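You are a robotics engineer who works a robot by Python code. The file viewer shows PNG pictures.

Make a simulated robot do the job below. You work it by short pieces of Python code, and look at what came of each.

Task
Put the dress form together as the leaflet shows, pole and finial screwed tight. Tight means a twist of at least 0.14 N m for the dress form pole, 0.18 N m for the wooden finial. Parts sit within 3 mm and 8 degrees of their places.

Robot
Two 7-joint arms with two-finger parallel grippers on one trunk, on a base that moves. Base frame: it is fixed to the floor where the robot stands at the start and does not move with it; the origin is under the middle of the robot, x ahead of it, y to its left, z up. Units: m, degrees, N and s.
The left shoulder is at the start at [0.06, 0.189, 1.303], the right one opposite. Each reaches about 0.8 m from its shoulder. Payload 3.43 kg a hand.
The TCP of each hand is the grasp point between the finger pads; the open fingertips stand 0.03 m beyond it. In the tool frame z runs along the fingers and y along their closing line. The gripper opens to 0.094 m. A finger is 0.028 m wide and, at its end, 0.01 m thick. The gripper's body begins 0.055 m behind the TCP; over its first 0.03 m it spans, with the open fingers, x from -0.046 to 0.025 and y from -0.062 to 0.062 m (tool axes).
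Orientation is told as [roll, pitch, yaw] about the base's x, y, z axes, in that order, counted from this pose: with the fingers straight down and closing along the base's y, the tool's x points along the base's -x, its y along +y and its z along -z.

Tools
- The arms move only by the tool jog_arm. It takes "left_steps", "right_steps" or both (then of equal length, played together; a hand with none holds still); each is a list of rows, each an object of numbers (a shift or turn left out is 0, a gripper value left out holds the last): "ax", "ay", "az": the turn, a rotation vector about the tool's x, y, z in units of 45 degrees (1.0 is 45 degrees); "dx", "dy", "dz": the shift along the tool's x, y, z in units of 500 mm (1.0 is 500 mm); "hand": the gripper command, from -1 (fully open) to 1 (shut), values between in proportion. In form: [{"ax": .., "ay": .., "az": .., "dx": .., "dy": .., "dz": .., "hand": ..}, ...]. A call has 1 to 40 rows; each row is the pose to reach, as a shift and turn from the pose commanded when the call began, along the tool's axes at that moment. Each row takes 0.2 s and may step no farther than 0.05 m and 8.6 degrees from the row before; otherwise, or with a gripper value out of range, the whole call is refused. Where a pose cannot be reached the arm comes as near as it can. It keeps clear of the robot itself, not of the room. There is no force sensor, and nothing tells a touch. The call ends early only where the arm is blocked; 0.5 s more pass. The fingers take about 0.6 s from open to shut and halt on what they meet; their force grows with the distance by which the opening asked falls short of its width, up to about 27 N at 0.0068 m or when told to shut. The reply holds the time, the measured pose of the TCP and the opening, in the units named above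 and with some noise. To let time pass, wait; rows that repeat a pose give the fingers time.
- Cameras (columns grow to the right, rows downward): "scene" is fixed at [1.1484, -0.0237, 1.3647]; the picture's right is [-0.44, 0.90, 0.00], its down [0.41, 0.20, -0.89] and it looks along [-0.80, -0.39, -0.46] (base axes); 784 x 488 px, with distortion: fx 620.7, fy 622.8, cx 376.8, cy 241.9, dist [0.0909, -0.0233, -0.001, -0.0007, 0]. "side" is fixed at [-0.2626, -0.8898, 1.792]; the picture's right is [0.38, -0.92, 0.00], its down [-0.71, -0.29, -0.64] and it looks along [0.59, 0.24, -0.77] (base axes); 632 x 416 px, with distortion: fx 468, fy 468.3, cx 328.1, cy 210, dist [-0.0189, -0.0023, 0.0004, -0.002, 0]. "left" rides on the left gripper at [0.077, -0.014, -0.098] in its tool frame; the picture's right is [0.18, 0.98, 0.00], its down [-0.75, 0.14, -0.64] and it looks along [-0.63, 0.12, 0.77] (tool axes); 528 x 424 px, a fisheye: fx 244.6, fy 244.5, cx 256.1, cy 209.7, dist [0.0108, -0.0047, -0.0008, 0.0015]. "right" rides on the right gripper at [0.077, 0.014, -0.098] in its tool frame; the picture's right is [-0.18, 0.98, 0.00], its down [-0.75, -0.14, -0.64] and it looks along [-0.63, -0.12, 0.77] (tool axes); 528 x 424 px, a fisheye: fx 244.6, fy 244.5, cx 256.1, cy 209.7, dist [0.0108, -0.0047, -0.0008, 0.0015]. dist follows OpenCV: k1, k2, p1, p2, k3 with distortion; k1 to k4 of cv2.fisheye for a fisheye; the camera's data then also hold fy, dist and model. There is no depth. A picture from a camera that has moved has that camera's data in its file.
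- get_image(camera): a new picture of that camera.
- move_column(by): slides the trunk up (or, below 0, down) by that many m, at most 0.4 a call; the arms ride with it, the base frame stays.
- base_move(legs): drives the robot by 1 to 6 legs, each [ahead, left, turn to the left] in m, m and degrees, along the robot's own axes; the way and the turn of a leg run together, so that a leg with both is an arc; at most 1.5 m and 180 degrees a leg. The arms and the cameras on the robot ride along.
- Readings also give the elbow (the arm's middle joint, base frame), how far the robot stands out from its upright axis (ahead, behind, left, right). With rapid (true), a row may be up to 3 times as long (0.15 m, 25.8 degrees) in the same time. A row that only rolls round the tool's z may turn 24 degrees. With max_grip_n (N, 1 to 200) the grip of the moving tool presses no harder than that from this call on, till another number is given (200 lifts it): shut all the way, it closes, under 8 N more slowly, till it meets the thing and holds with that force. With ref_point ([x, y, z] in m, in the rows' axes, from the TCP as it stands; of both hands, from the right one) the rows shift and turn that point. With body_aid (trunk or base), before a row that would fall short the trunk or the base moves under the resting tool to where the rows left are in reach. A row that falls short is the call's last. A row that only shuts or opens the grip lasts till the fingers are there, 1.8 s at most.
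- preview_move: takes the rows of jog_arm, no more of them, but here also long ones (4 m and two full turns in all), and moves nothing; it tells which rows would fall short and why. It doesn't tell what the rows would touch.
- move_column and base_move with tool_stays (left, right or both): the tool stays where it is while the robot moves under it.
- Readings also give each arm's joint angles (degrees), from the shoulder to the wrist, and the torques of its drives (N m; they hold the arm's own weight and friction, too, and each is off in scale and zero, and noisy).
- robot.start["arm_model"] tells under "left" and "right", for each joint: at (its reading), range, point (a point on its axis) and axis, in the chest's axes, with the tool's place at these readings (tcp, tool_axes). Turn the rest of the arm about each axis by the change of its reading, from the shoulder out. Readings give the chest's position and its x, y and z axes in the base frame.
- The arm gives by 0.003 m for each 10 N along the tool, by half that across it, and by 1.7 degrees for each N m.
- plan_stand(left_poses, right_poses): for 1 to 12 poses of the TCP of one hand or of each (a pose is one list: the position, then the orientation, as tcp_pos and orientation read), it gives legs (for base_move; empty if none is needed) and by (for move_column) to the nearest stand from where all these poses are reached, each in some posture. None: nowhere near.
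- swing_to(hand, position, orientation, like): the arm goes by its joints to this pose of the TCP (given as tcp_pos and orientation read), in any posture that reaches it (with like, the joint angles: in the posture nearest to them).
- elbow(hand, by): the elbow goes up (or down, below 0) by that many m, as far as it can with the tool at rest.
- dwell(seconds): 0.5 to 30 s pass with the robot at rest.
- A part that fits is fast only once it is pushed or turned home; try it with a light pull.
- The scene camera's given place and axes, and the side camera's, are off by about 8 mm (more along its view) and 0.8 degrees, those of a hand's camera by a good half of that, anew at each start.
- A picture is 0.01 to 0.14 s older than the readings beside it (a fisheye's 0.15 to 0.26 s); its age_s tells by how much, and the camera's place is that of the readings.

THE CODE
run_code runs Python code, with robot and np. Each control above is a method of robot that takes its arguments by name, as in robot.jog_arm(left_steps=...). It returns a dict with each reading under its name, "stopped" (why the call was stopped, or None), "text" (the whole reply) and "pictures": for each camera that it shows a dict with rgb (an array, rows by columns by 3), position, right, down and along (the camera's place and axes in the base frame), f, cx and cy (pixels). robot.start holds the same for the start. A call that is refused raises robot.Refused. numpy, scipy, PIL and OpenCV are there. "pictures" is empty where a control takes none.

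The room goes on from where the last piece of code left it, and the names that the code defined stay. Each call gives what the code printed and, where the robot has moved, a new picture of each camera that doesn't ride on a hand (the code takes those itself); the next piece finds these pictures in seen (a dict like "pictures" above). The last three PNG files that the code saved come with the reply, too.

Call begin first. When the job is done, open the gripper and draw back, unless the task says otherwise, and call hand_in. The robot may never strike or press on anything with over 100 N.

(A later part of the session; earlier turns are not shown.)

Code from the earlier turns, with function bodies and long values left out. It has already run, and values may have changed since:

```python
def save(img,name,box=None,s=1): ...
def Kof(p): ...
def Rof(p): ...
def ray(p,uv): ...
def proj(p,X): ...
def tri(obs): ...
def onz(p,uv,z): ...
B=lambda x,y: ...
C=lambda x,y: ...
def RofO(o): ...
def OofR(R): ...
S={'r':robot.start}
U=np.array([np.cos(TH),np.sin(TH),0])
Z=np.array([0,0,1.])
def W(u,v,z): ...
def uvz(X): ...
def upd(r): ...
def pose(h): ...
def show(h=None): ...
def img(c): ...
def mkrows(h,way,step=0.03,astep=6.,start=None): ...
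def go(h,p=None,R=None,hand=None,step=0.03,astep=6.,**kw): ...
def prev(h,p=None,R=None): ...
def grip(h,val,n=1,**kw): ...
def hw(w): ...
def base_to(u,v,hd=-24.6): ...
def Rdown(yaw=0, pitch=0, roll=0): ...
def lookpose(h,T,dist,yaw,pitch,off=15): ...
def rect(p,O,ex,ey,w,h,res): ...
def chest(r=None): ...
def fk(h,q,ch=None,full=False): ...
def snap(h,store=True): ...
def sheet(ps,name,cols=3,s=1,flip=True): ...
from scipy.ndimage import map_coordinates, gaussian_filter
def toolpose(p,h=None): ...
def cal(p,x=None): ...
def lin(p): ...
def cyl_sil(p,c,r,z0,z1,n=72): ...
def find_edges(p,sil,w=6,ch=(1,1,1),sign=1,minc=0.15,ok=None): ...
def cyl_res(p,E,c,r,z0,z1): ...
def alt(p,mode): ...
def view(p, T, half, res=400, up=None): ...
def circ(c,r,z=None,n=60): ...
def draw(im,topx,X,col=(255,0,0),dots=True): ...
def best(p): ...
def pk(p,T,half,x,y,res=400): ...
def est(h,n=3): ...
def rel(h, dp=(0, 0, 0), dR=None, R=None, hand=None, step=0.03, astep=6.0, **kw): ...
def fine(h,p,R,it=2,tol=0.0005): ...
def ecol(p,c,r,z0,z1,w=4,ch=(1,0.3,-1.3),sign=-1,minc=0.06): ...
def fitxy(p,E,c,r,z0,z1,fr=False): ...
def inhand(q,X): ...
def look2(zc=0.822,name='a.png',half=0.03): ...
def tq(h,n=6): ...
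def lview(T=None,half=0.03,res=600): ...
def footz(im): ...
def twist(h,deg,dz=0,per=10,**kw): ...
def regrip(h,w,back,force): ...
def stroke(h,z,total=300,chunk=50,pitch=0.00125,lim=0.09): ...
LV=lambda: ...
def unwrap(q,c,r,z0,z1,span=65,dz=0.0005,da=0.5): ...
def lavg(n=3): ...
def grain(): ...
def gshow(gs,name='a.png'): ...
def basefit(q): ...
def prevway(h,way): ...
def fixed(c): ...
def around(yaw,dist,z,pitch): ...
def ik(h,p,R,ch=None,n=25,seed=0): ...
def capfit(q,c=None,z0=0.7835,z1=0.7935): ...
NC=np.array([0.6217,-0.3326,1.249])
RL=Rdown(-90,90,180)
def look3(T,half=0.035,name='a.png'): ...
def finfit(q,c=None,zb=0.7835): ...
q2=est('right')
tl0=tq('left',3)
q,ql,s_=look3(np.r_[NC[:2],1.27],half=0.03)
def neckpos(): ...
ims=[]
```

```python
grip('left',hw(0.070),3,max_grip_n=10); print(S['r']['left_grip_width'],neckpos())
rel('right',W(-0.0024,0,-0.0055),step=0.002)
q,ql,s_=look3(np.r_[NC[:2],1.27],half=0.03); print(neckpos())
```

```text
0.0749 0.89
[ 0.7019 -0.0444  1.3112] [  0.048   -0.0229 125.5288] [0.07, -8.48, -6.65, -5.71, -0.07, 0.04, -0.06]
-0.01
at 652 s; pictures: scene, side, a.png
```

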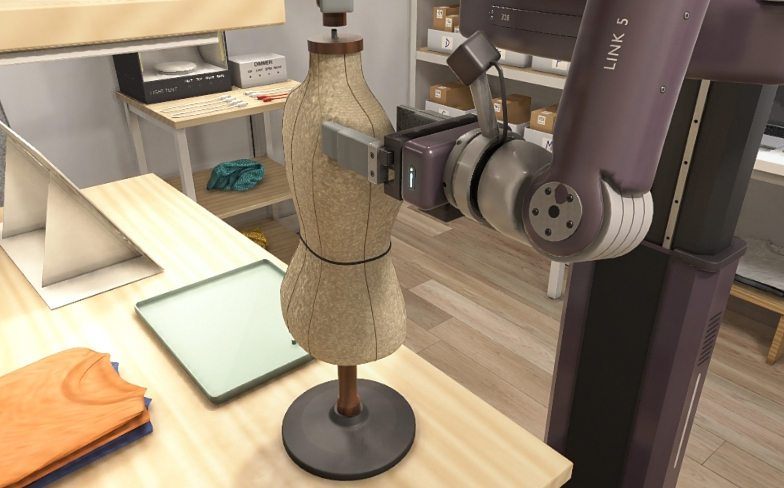

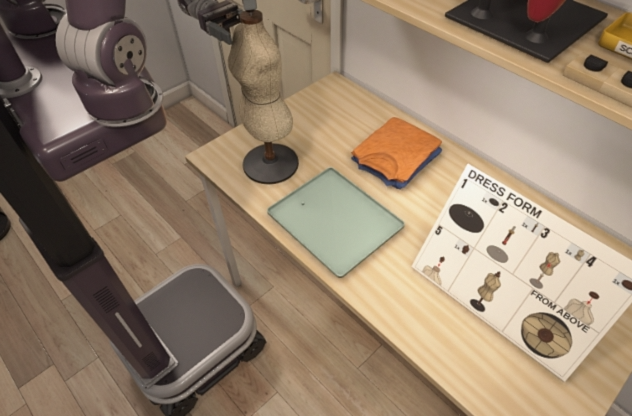

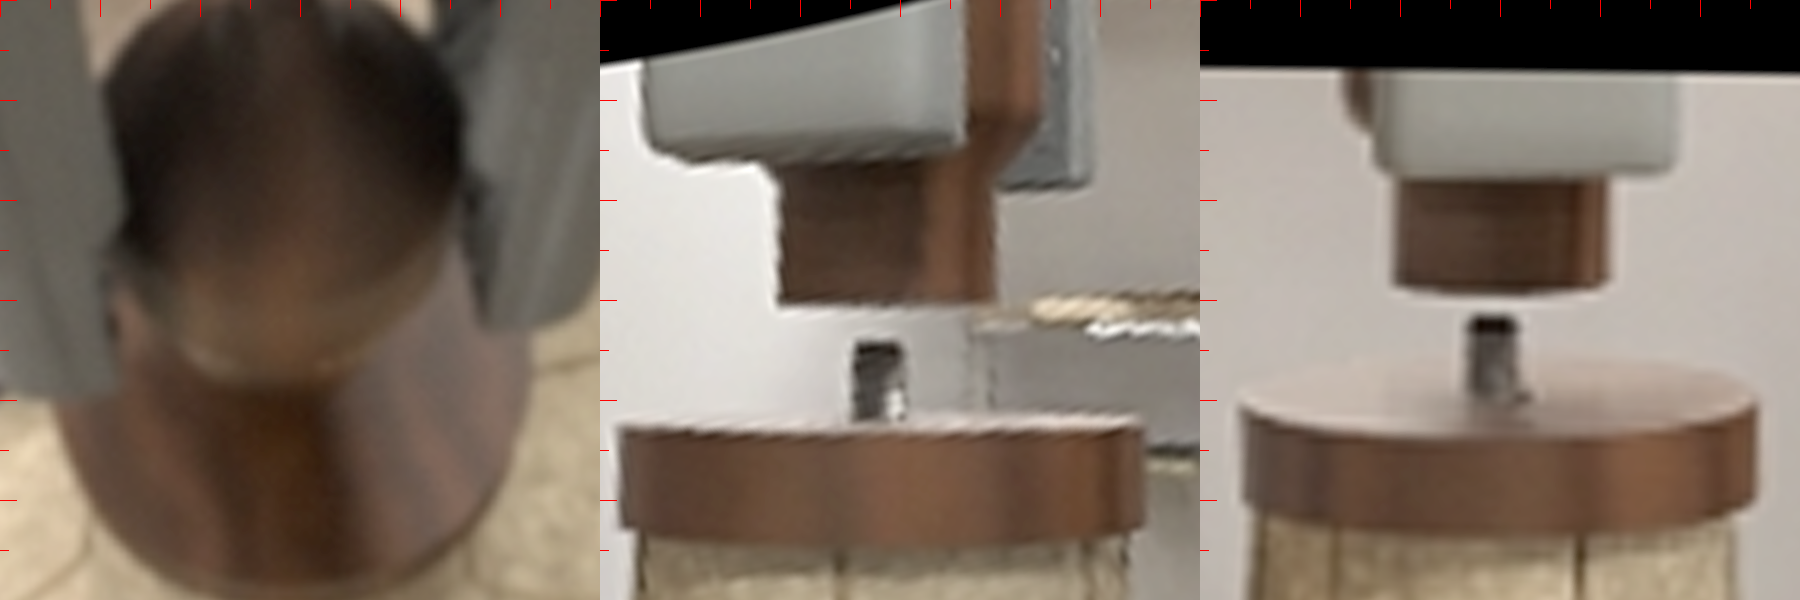

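```python
rel('right',W(0.0007,-0.0003,-0.0025))
q,ql,s_=look3(np.r_[NC[:2],1.27],half=0.03); print(neckpos())
```

```text
[ 0.7034 -0.0443  1.3087] [ -0.0173   0.0196 125.5651] [0.06, -8.58, -6.68, -5.79, -0.06, 0.02, -0.08]
0.3
at 654 s; pictures: scene, side, a.png
```

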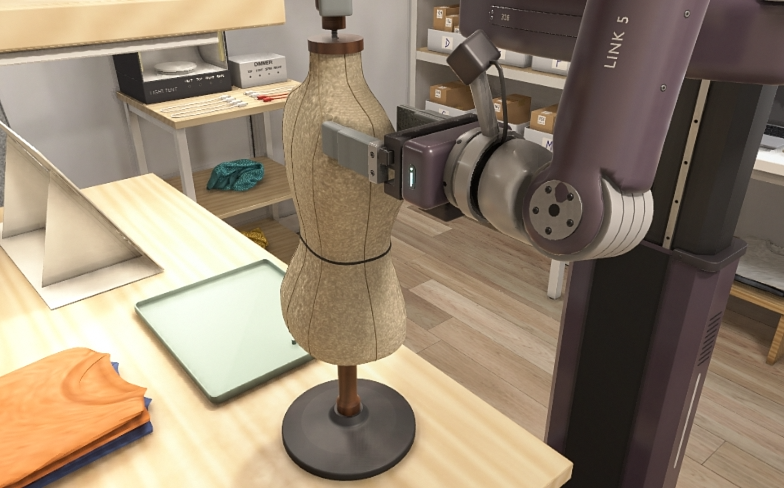

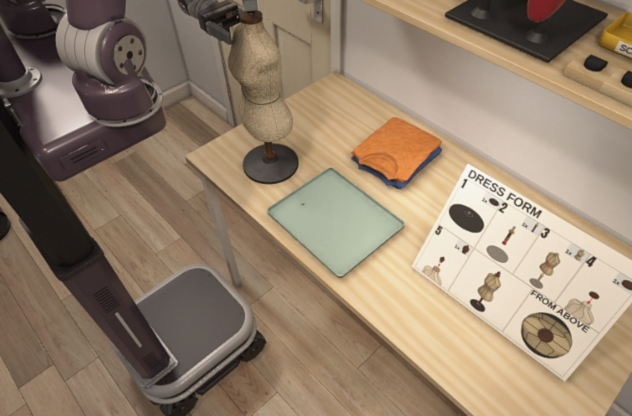

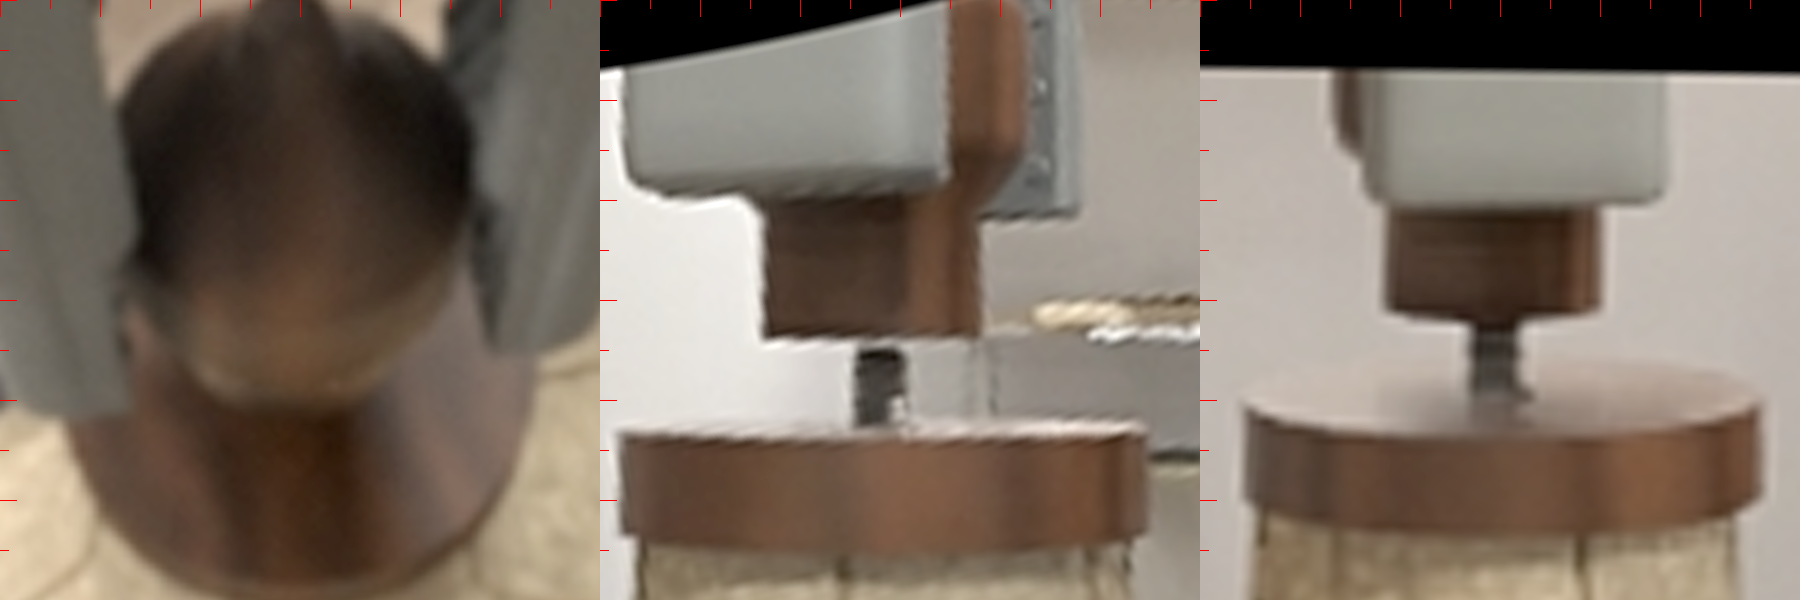

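```python
tb=tq('right',4)
rel('right',W(-0.0004,-0.0005,-0.0005))
rel('right',W(0,0,-0.002),step=0.001); print(np.round(tq('right',3)-tb,2))
q,ql,s_=look3(np.r_[NC[:2],1.27],half=0.03); print(neckpos())
```

```text
[ 0.01  0.01 -0.04  0.01  0.    0.02 -0.  ]
[ 0.704 -0.044  1.307] [  0.0266   0.0105 125.5367] [0.15, -8.68, -6.74, -5.67, -0.06, 0.02, -0.06]
0.21
at 661 s; pictures: scene, side, a.png
```

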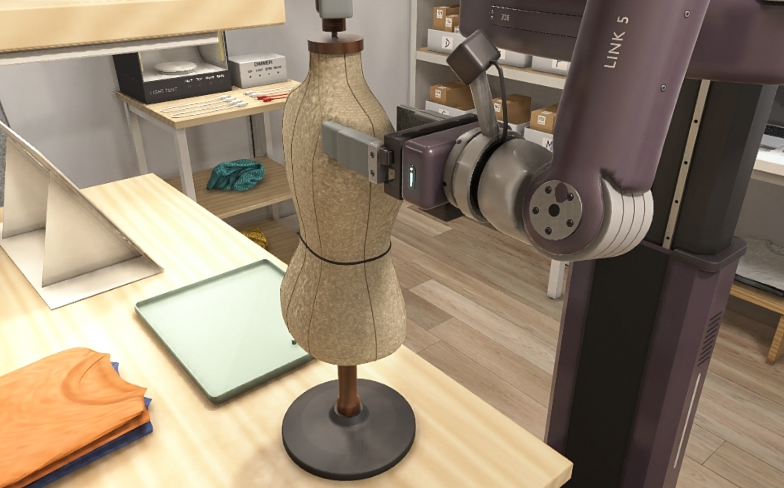

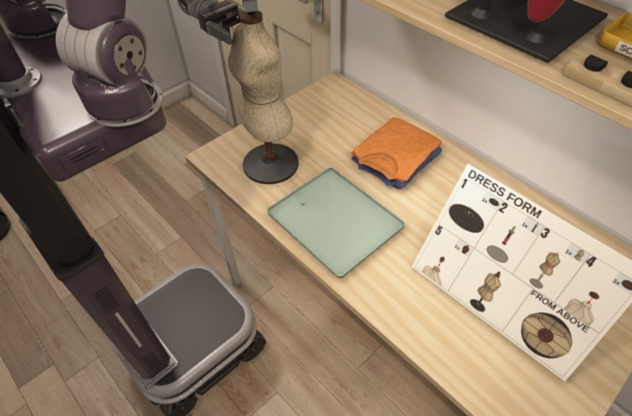

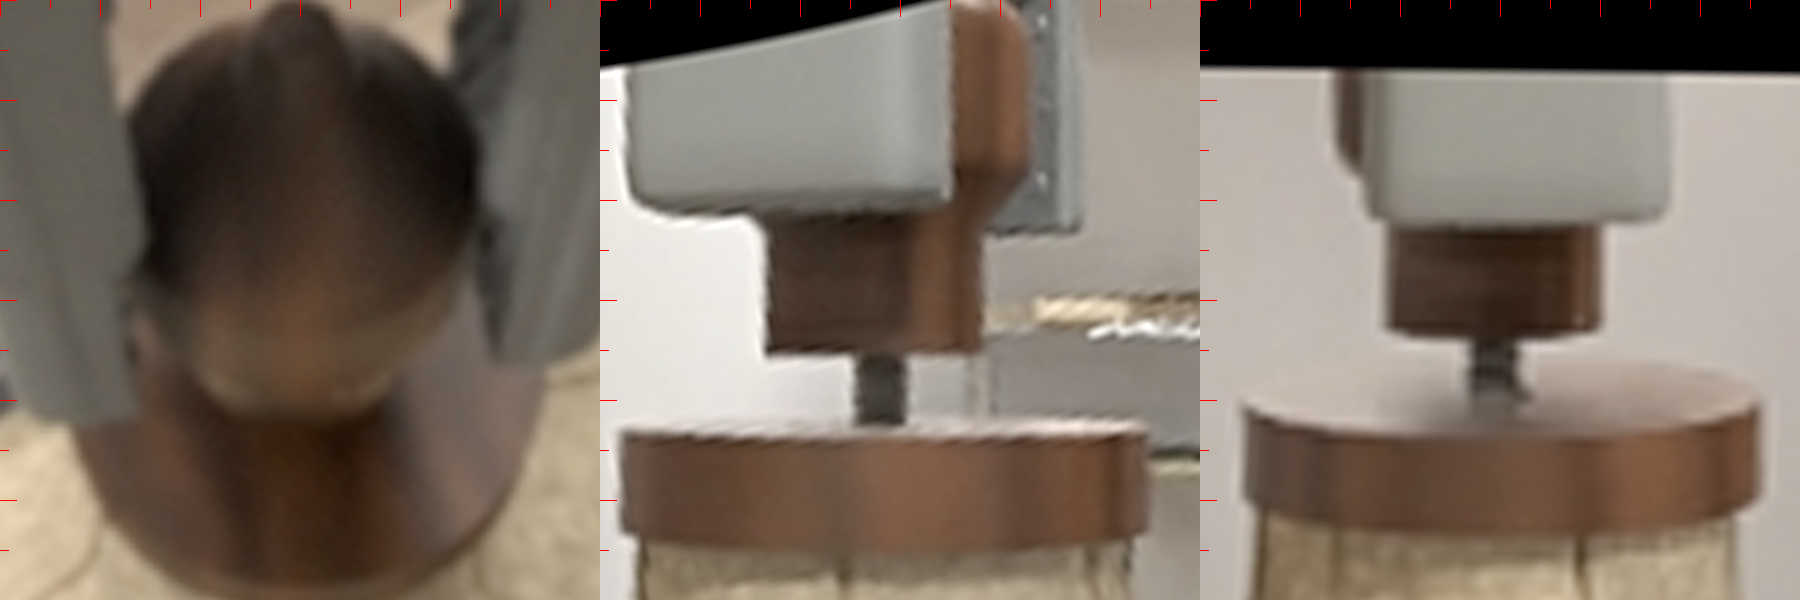

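```python
QL=ql
FT2=np.r_[NC[:2],1.266]
def LV():
    a=lview(FT2,0.02,300); b=view(fixed('scene'),FT2,0.02,300)[0]; return np.vstack([a,b])
ims=[]
for k in range(6):
    rel('right',W(-0.0002,-0.0004,-0.0012) if k==0 else W(0,0,-0.0012)); t=tq('right',3)-tb; ims.append(LV()); print(k,np.round(t,2),S['r']['right_tcp_pos'],neckpos())
    if t[1]>1.2: break
sheet(ims,'a.png',6)
```

```text
0 [ 0.23 -0.12 -0.02 -0.02 -0.12 -0.03  0.05] [0.6224, -0.3345, 1.3055] 0.1
1 [ 0.66 -0.38 -0.19 -0.17 -0.25 -0.06 -0.02] [0.621, -0.3345, 1.3038] -0.35
2 [ 0.49  0.58  0.54  0.64 -0.26 -0.05  0.02] [0.6207, -0.3347, 1.3038] -0.37
3 [ 0.85  2.21  1.66  1.63 -0.28 -0.1   0.01] [0.6208, -0.3346, 1.3038] -0.39
at 670 s; pictures: scene, side, a.png
```

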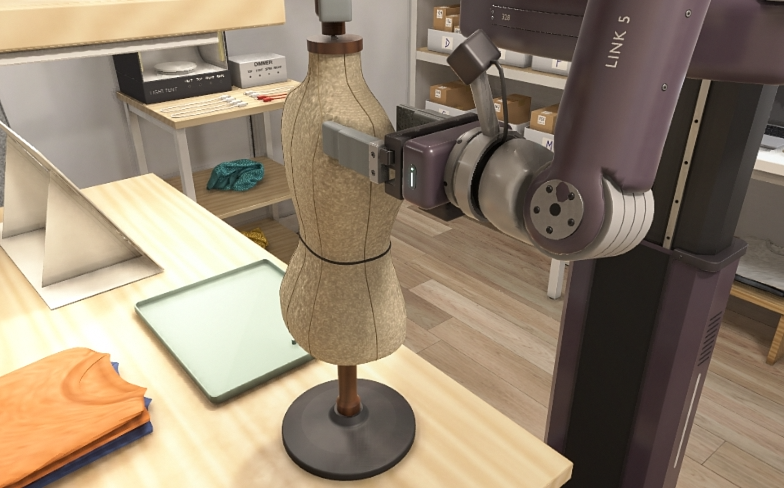

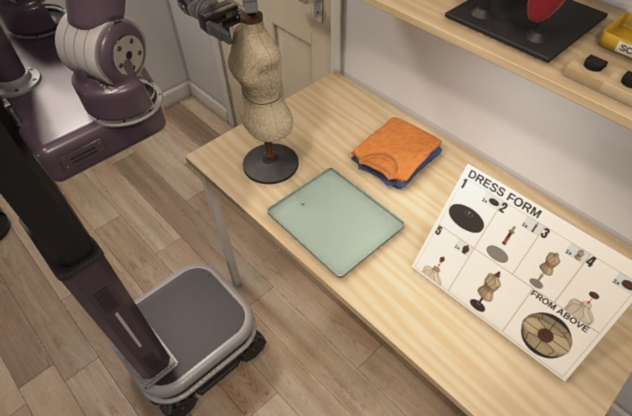

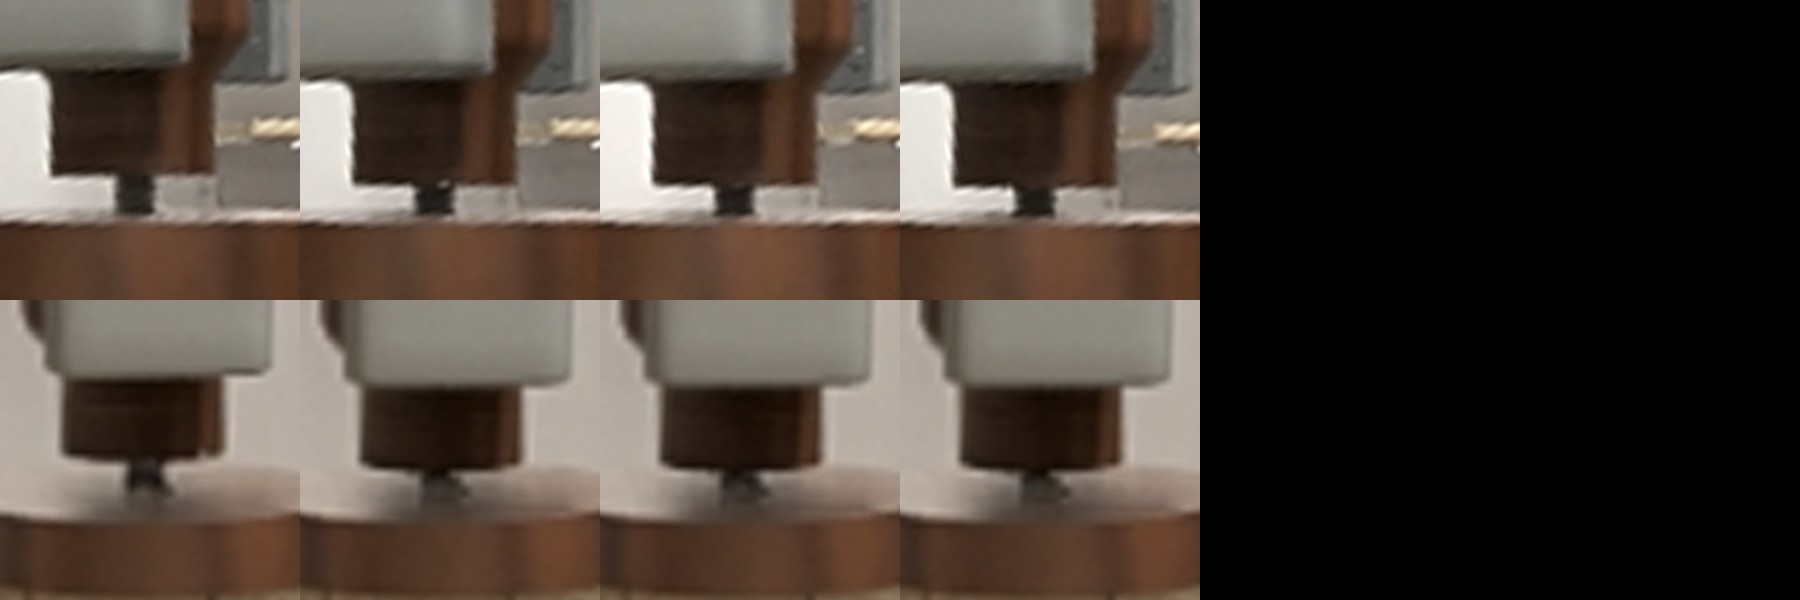

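```python
rel('right',W(0,0.0005,0))
def stroke(h,z,total=300,chunk=50,pitch=0.001,lim=0.09,per=10):
    ims=[]
    for k in range(int(round(total/chunk))):
        r=twist(h,chunk,dz=pitch*chunk/360,per=per); t1=r[h+'_joint torques'][6]-z[6]; t=tq(h,3)-z; r=S['r']; ims.append(LV())
        print(k,'t7',round(t1,2),np.round(t,2),r[h+'_tcp_pos'],r[h+'_orientation'],r[h+'_joint angles'][6],r[h+'_grip_width'],r['left_grip_width'],neckpos())
        if abs(t[6])>lim: break
    return ims
ims=stroke('right',tb,total=288,chunk=48,pitch=0.0005)
sheet(ims,'a.png',6)
```

```text
0 t7 0.08 [-0.04  2.27  1.54  1.47  0.06 -0.02  0.02] [0.6216, -0.3347, 1.3031] [0.0, 0.2, 77.4] -81.9 0.0305 0.074 0.53
1 t7 0.08 [ 0.22  2.2   1.64  1.69 -0.06  0.01  0.02] [0.6219, -0.3353, 1.303] [0.0, 0.4, 29.5] -34.1 0.0305 0.074 0.24
2 t7 0.0 [-0.26  1.54  1.2   1.44  0.17  0.09  0.02] [0.6222, -0.3336, 1.3028] [-0.1, -0.2, -18.4] 13.7 0.0305 0.074 0.59
3 t7 -0.02 [-1.01  1.58  1.11  1.18  0.48  0.01 -0.04] [0.623, -0.3339, 1.303] [-0.2, -0.4, -66.3] 62.0 0.0305 0.0739 0.93
4 t7 0.02 [-0.16  1.42  0.95  0.87  0.1  -0.12  0.04] [0.6223, -0.3351, 1.3036] [-0.1, -0.2, -114.4] 109.5 0.0305 0.0739 0.36
5 t7 -0.02 [-0.16  1.33  0.91  0.77  0.12 -0.22  0.04] [0.6223, -0.335, 1.3034] [0.0, -0.2, -162.5] 157.6 0.0305 0.0739 0.05
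at 689 s; pictures: scene, side, a.png
```

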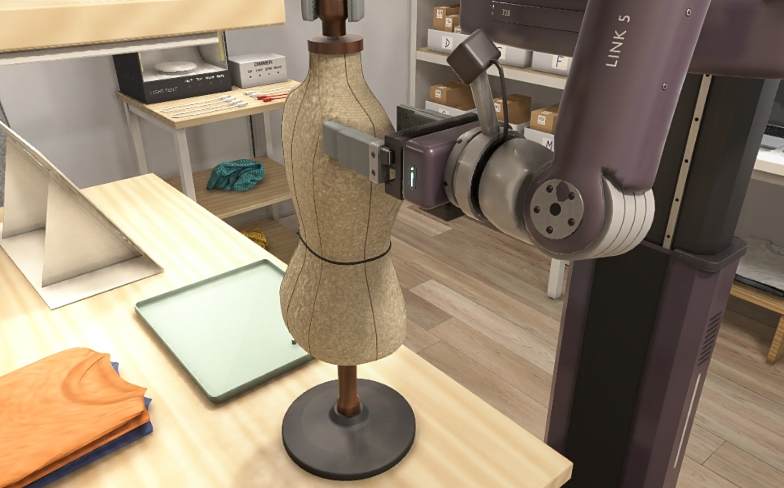

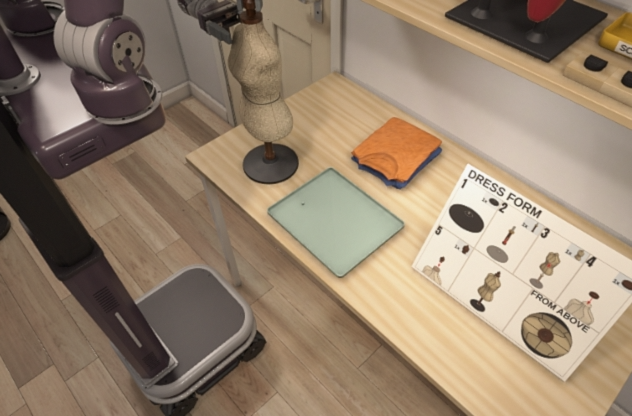

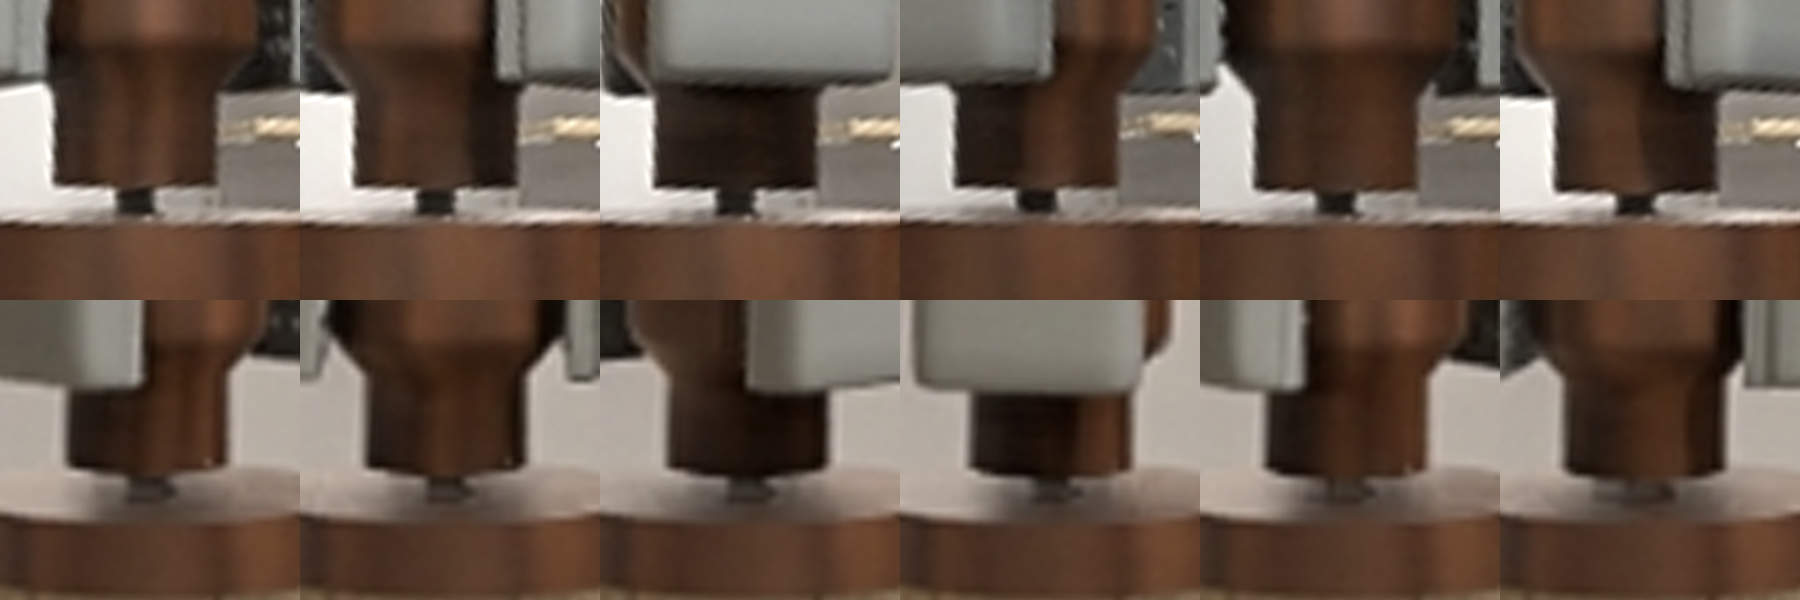

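```python
ims=[]
for n in range(2):
    z=regrip('right',0.052,300,10); print(z,S['r']['right_tcp_pos'],neckpos())
    i_=stroke('right',z,total=300,chunk=75,pitch=0.001); ims+=i_
    if len(i_)<4: break
sheet(ims,'a.png',4)
```

```text
[ 0.0567 -8.5067 -6.8    -5.6033 -0.0583  0.0283 -0.0467] [0.6222, -0.3363, 1.302] -0.41
0 t7 0.03 [ 0.16 -0.23 -0.27 -0.38 -0.06  0.01 -0.02] [0.6228, -0.3358, 1.3018] [0.2, 0.1, 62.8] -67.7 0.0311 0.0736 -0.1
1 t7 -0.08 [ 0.21  0.85  0.92  1.42 -0.14  0.32 -0.05] [0.6223, -0.336, 1.3016] [0.0, 0.1, -12.4] 7.5 0.0311 0.0736 0.48
2 t7 0.02 [-0.86  0.38  0.53  0.56  0.24 -0.1  -0.  ] [0.6227, -0.3354, 1.3007] [-0.2, -0.2, -87.4] 82.8 0.0311 0.0735 0.69
3 t7 -0.01 [-0.22  0.48  0.14 -0.11  0.01 -0.23 -0.01] [0.6229, -0.3356, 1.3004] [0.2, -0.2, -162.3] 157.8 0.0311 0.0735 -0.02
[ 0.0683 -8.4367 -6.8717 -5.6283 -0.0633  0.0283 -0.0517] [0.6214, -0.3344, 1.3008] 0.35
0 t7 0.03 [-0.32  0.85  0.58  0.58 -0.02  0.04  0.06] [0.6217, -0.3347, 1.3006] [0.0, 0.5, 62.5] -66.9 0.0309 0.0737 0.05
1 t7 0.06 [-0.12  0.84  0.79  1.    0.04  0.17 -0.04] [0.6225, -0.3345, 1.2998] [-0.1, 0.2, -12.2] 7.4 0.0309 0.0737 0.53
2 t7 0.04 [-0.85  0.81  0.93  1.42  0.34  0.35 -0.03] [0.621, -0.3344, 1.3002] [0.0, -0.4, -87.7] 83.3 0.0309 0.0737 1.26
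3 t7 -0.06 [-0.57 -0.11 -0.19 -0.11  0.21  0.08  0.  ] [0.6216, -0.3347, 1.2999] [0.0, -0.1, -162.5] 157.9 0.0309 0.0737 0.58
at 740 s; pictures: scene, side, a.png
```

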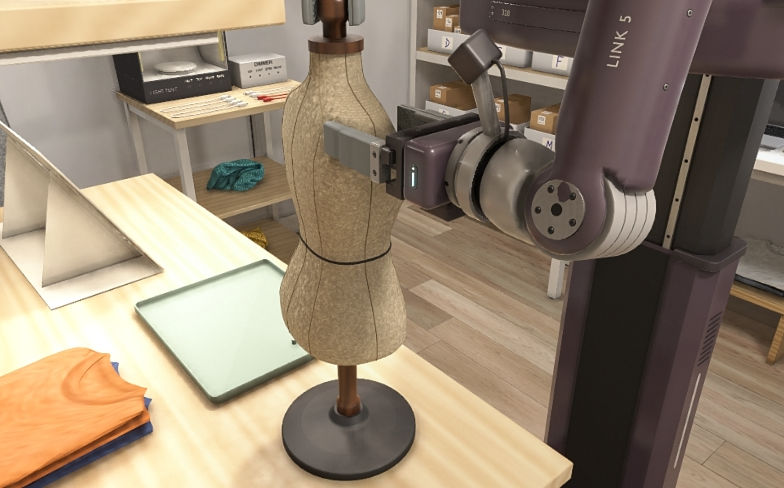

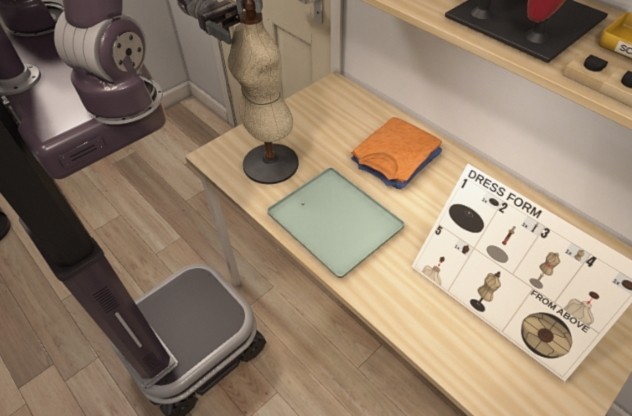

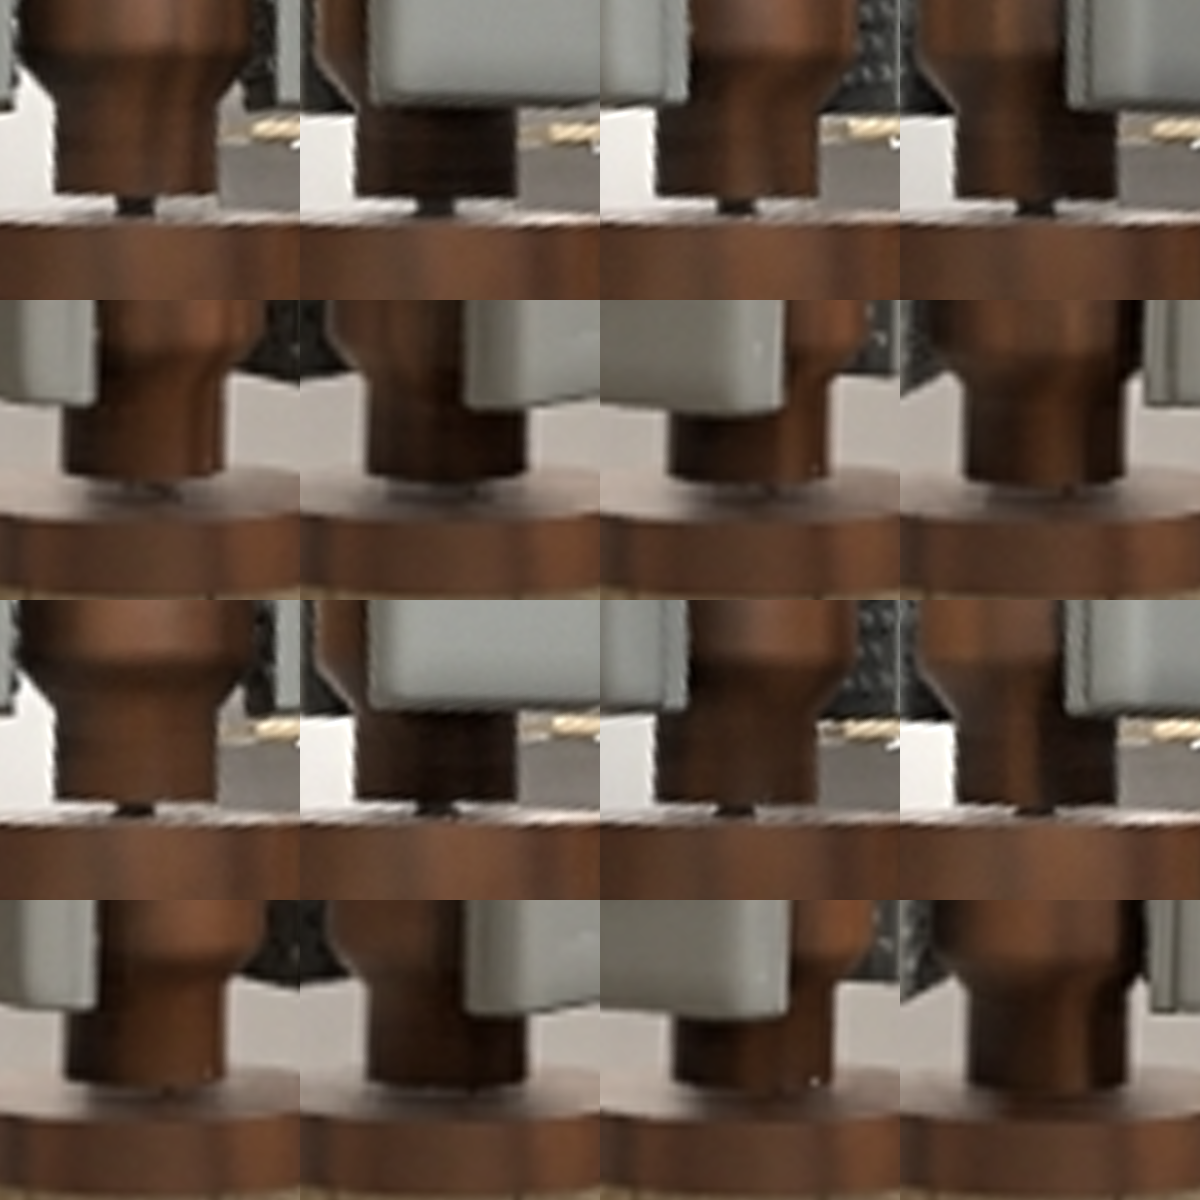

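```python
QR=q2
def LV():
    a=lview(FT2,0.02,260); p=img('right'); qq=dict(QR); qq['rgb']=p['rgb']; b=view(qq,QR['T']-0.017*Z,0.022,260)[0]
    return (255*(np.vstack([a,b])/255.)**0.7).astype(np.uint8)
ims=[]
z=regrip('right',0.052,300,10); print(z,S['r']['right_tcp_pos'],neckpos())
ims=stroke('right',z,total=300,chunk=50,pitch=0.001,lim=0.08)
if len(ims)==6:
    z=regrip('right',0.052,300,10); print(z,S['r']['right_tcp_pos'],neckpos())
    ims+=stroke('right',z,total=300,chunk=25,pitch=0.001,lim=0.08)
sheet(ims,'a.png',6)
```

```text
[ 0.0667 -8.445  -6.895  -5.6683 -0.0633  0.03   -0.0483] [0.6212, -0.3345, 1.2998] -0.11
0 t7 0.03 [ 0.15 -0.13  0.02  0.44  0.    0.25 -0.08] [0.6218, -0.3334, 1.299] [0.2, 0.2, 87.7] -92.2 0.0309 0.0736 0.33
1 t7 -0.01 [-0.23  0.29  0.09  0.28  0.05  0.19 -0.04] [0.623, -0.3345, 1.2993] [-0.2, 0.3, 37.5] -41.9 0.0309 0.0736 0.51
2 t7 -0.09 [-0.33  1.11  0.7   0.97  0.22  0.27 -0.02] [0.6213, -0.3335, 1.2991] [-0.1, 0.1, -12.5] 7.7 0.0309 0.0732 0.94
3 t7 -0.01 [-0.7  -0.29 -0.15  0.11  0.33  0.11 -0.03] [0.6213, -0.3346, 1.2995] [-0.1, 0.1, -62.4] 57.6 0.0309 0.0732 0.79
4 t7 -0.08 [-0.57 -0.44 -0.32 -0.36  0.27 -0.12 -0.07] [0.6212, -0.3346, 1.2994] [-0.1, -0.1, -112.4] 107.5 0.0309 0.0732 0.62
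5 t7 -0.1 [-0.31 -0.35 -0.48 -0.58  0.05 -0.11 -0.03] [0.6209, -0.3346, 1.2992] [-0.2, -0.3, -162.2] 157.3 0.0309 0.0732 0.1
[ 0.0733 -8.4867 -6.9433 -5.575  -0.0617  0.025  -0.0517] [0.6213, -0.3358, 1.2989] 0.59
0 t7 0.03 [-0.07  0.65  0.56  0.5  -0.03 -0.02 -0.03] [0.6216, -0.3361, 1.2988] [-0.1, 0.0, 112.7] -117.8 0.0313 0.0732 0.14
1 t7 -0.01 [-0.2   0.65  0.47  0.24  0.07 -0.09  0.01] [0.6216, -0.336, 1.2987] [0.2, -0.1, 87.8] -92.9 0.0313 0.0732 0.18
2 t7 -0.04 [-0.55  0.73  0.54  0.45  0.22  0.01 -0.04] [0.6215, -0.3355, 1.2987] [0.0, 0.1, 62.8] -67.5 0.0313 0.0732 0.62
3 t7 0.06 [-0.29  0.92  0.57  0.55  0.12  0.07 -0.  ] [0.6208, -0.3337, 1.2991] [-0.1, 0.1, 37.5] -42.3 0.0313 0.0732 0.6
4 t7 -0.01 [-0.68  0.91  0.67  0.72  0.24  0.11 -0.  ] [0.6225, -0.3356, 1.2987] [0.0, 0.2, 12.6] -17.4 0.0313 0.0732 0.95
5 t7 -0.06 [-0.14 -0.16 -0.43 -0.7   0.02 -0.08 -0.01] [0.6218, -0.3343, 1.2982] [0.0, 0.0, -12.3] 7.6 0.0313 0.0735 -0.01
6 t7 -0.06 [ 0.03  0.86  0.73  0.83 -0.05  0.14 -0.02] [0.6211, -0.3342, 1.2981] [0.0, 0.1, -37.4] 32.6 0.0313 0.0735 0.48
7 t7 0.09 [-0.4   0.55  0.45  0.3   0.14 -0.12  0.03] [0.6218, -0.334, 1.298] [-0.2, 0.1, -62.1] 57.5 0.0313 0.0735 0.22
8 t7 0.15 [-0.72 -0.32 -0.43 -0.66  0.27 -0.1  -0.01] [0.6206, -0.3341, 1.2973] [0.1, -0.2, -87.4] 82.9 0.0313 0.0735 -0.04
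9 t7 0.02 [ 0.31  0.82  0.64  0.76 -0.12  0.13 -0.  ] [0.6209, -0.3347, 1.297] [0.1, -0.1, -112.5] 107.6 0.0313 0.0735 0.07
10 t7 0.07 [ 0.06 -0.59 -0.2  -0.13 -0.14  0.01 -0.03] [0.6213, -0.3349, 1.297] [0.1, -0.1, -137.2] 132.5 0.0313 0.0735 -0.09
11 t7 0.12 [-0.7   0.72  0.47  0.49  0.34  0.01  0.01] [0.6221, -0.333, 1.299] [0.3, 0.0, -162.4] 157.7 0.0314 0.0735 0.86
at 812 s; pictures: scene, side, a.png
```

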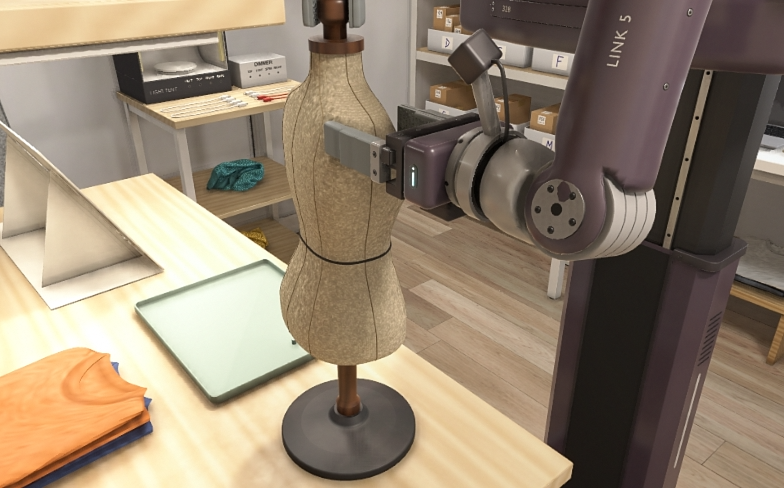

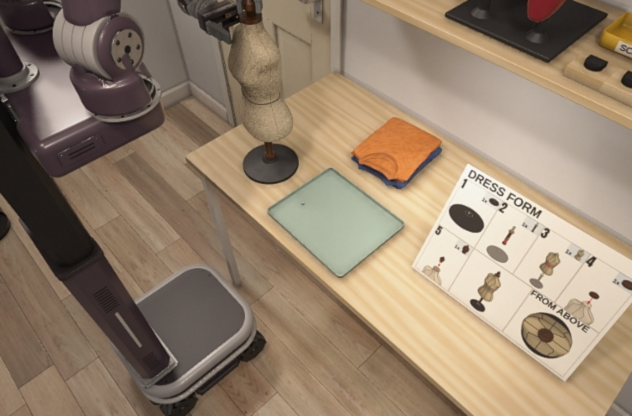

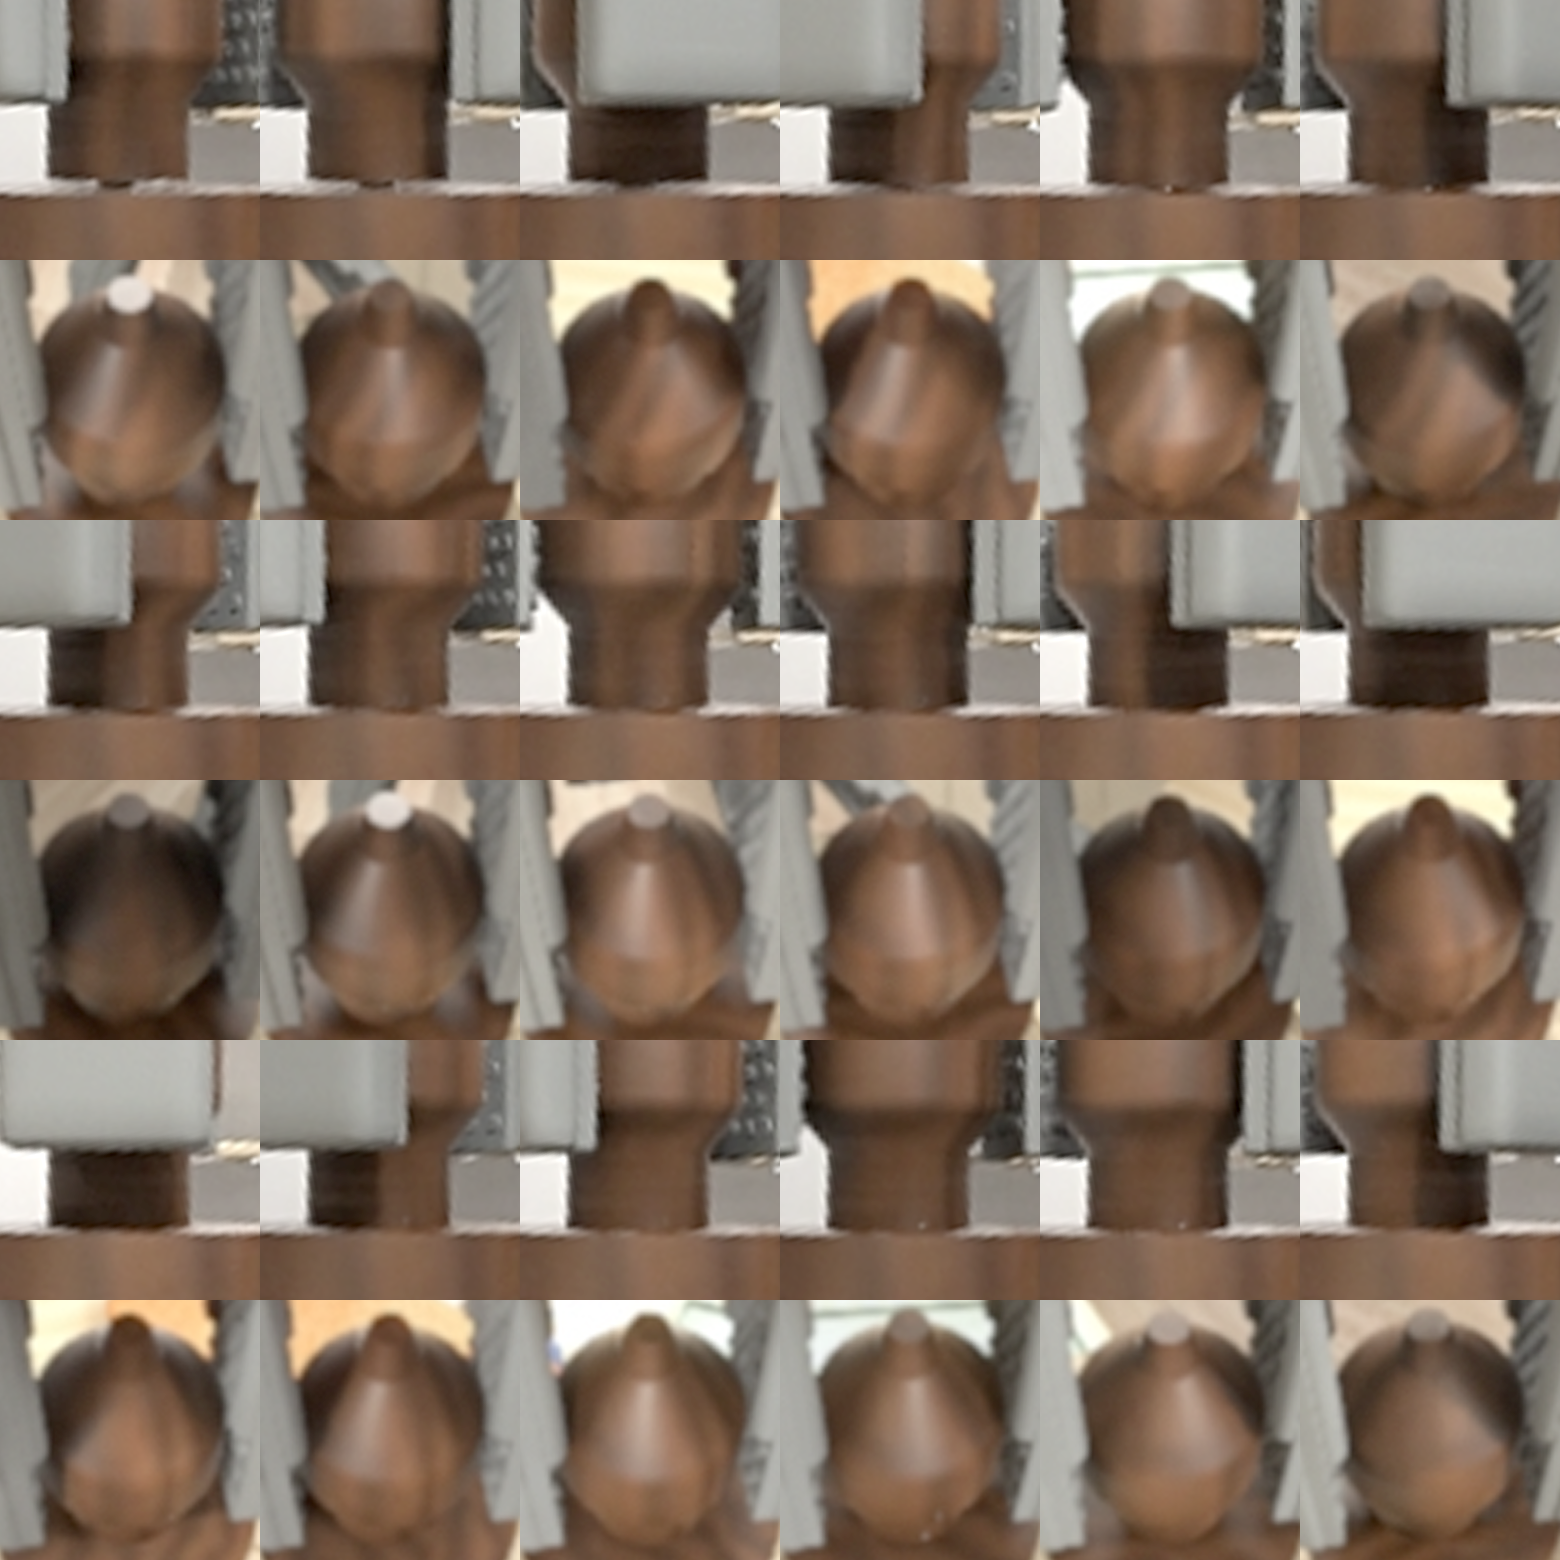

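```python
grip('left',hw(0.069),3,max_grip_n=13)
z=regrip('right',0.052,200,18); print(z,S['r']['right_tcp_pos'],neckpos(),S['r']['left_grip_width'])
tl1=tq('left',3)
ims=[LV()]; T7=[]
for k in range(8):
    r=twist('right',8,per=4); t1=r['right_joint torques'][6]-z[6]; t=tq('right',2)-z; r=S['r']; ims.append(LV()); T7.append((t1,t[6]))
    print(k,round(t1,2),np.round(t,2),r['right_orientation'],r['right_joint angles'][6],r['right_grip_width'],r['left_grip_width'],neckpos(),np.round(np.array(r['left_joint torques'])-tl1,2))
    if abs(neckpos())>4: break
print(np.mean(T7,0)); sheet(ims,'a.png',5)
```

```text
[ 0.0767 -8.4717 -6.9233 -5.5683 -0.055   0.0567 -0.055 ] [0.6223, -0.3345, 1.299] 0.21 0.0733
0 0.26 [0.16 0.99 0.67 0.74 0.1  0.15 0.11] [0.1, -0.1, 29.8] -34.9 0.0309 0.0733 0.72 [ 0.23  0.32 -0.23 -0.74  0.2   0.1  -0.01]
1 0.34 [-0.15  0.7   0.37  0.26  0.16 -0.13  0.2 ] [0.3, 0.1, 22.0] -27.0 0.0309 0.0733 0.39 [-0.2   0.16  0.14 -0.07 -0.02 -0.05 -0.04]
2 0.34 [-0.02  0.69  0.34  0.21  0.2  -0.14  0.2 ] [-0.2, 0.3, 14.1] -18.6 0.0309 0.0733 0.24 [-0.27 -0.01  0.31  0.13 -0.03 -0.03  0.04]
3 0.3 [0.11 0.75 0.66 0.79 0.14 0.1  0.16] [-0.1, 0.0, 5.9] -10.7 0.0309 0.0733 0.67 [ 0.08  0.05 -0.39 -0.38  0.16  0.07 -0.  ]
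4 0.24 [ 0.1  -0.23 -0.34 -0.43 -0.06 -0.03  0.2 ] [0.0, 0.2, -2.0] -2.9 0.0309 0.0733 0.14 [ 0.23 -0.28  0.26  0.17  0.01  0.1   0.03]
5 0.2 [ 0.09 -0.25 -0.18 -0.01  0.12  0.09  0.24] [0.1, -0.1, -10.1] 5.0 0.0309 0.0733 0.79 [ 0.02  0.16  0.55 -0.28  0.25  0.12  0.06]
6 0.28 [-0.24  0.64  0.42  0.31  0.26 -0.06  0.19] [-0.1, 0.2, -18.2] 13.4 0.0309 0.0733 0.73 [-0.09  0.04  0.06  0.19  0.05  0.07  0.01]
7 0.3 [-0.8   0.68  0.5   0.52  0.48  0.03  0.18] [-0.2, 0.1, -26.2] 21.4 0.0309 0.0733 1.38 [-0.22 -0.18  0.05 -0.23  0.36  0.12  0.06]
[0.28   0.1837]
at 837 s; pictures: scene, side, a.png
```

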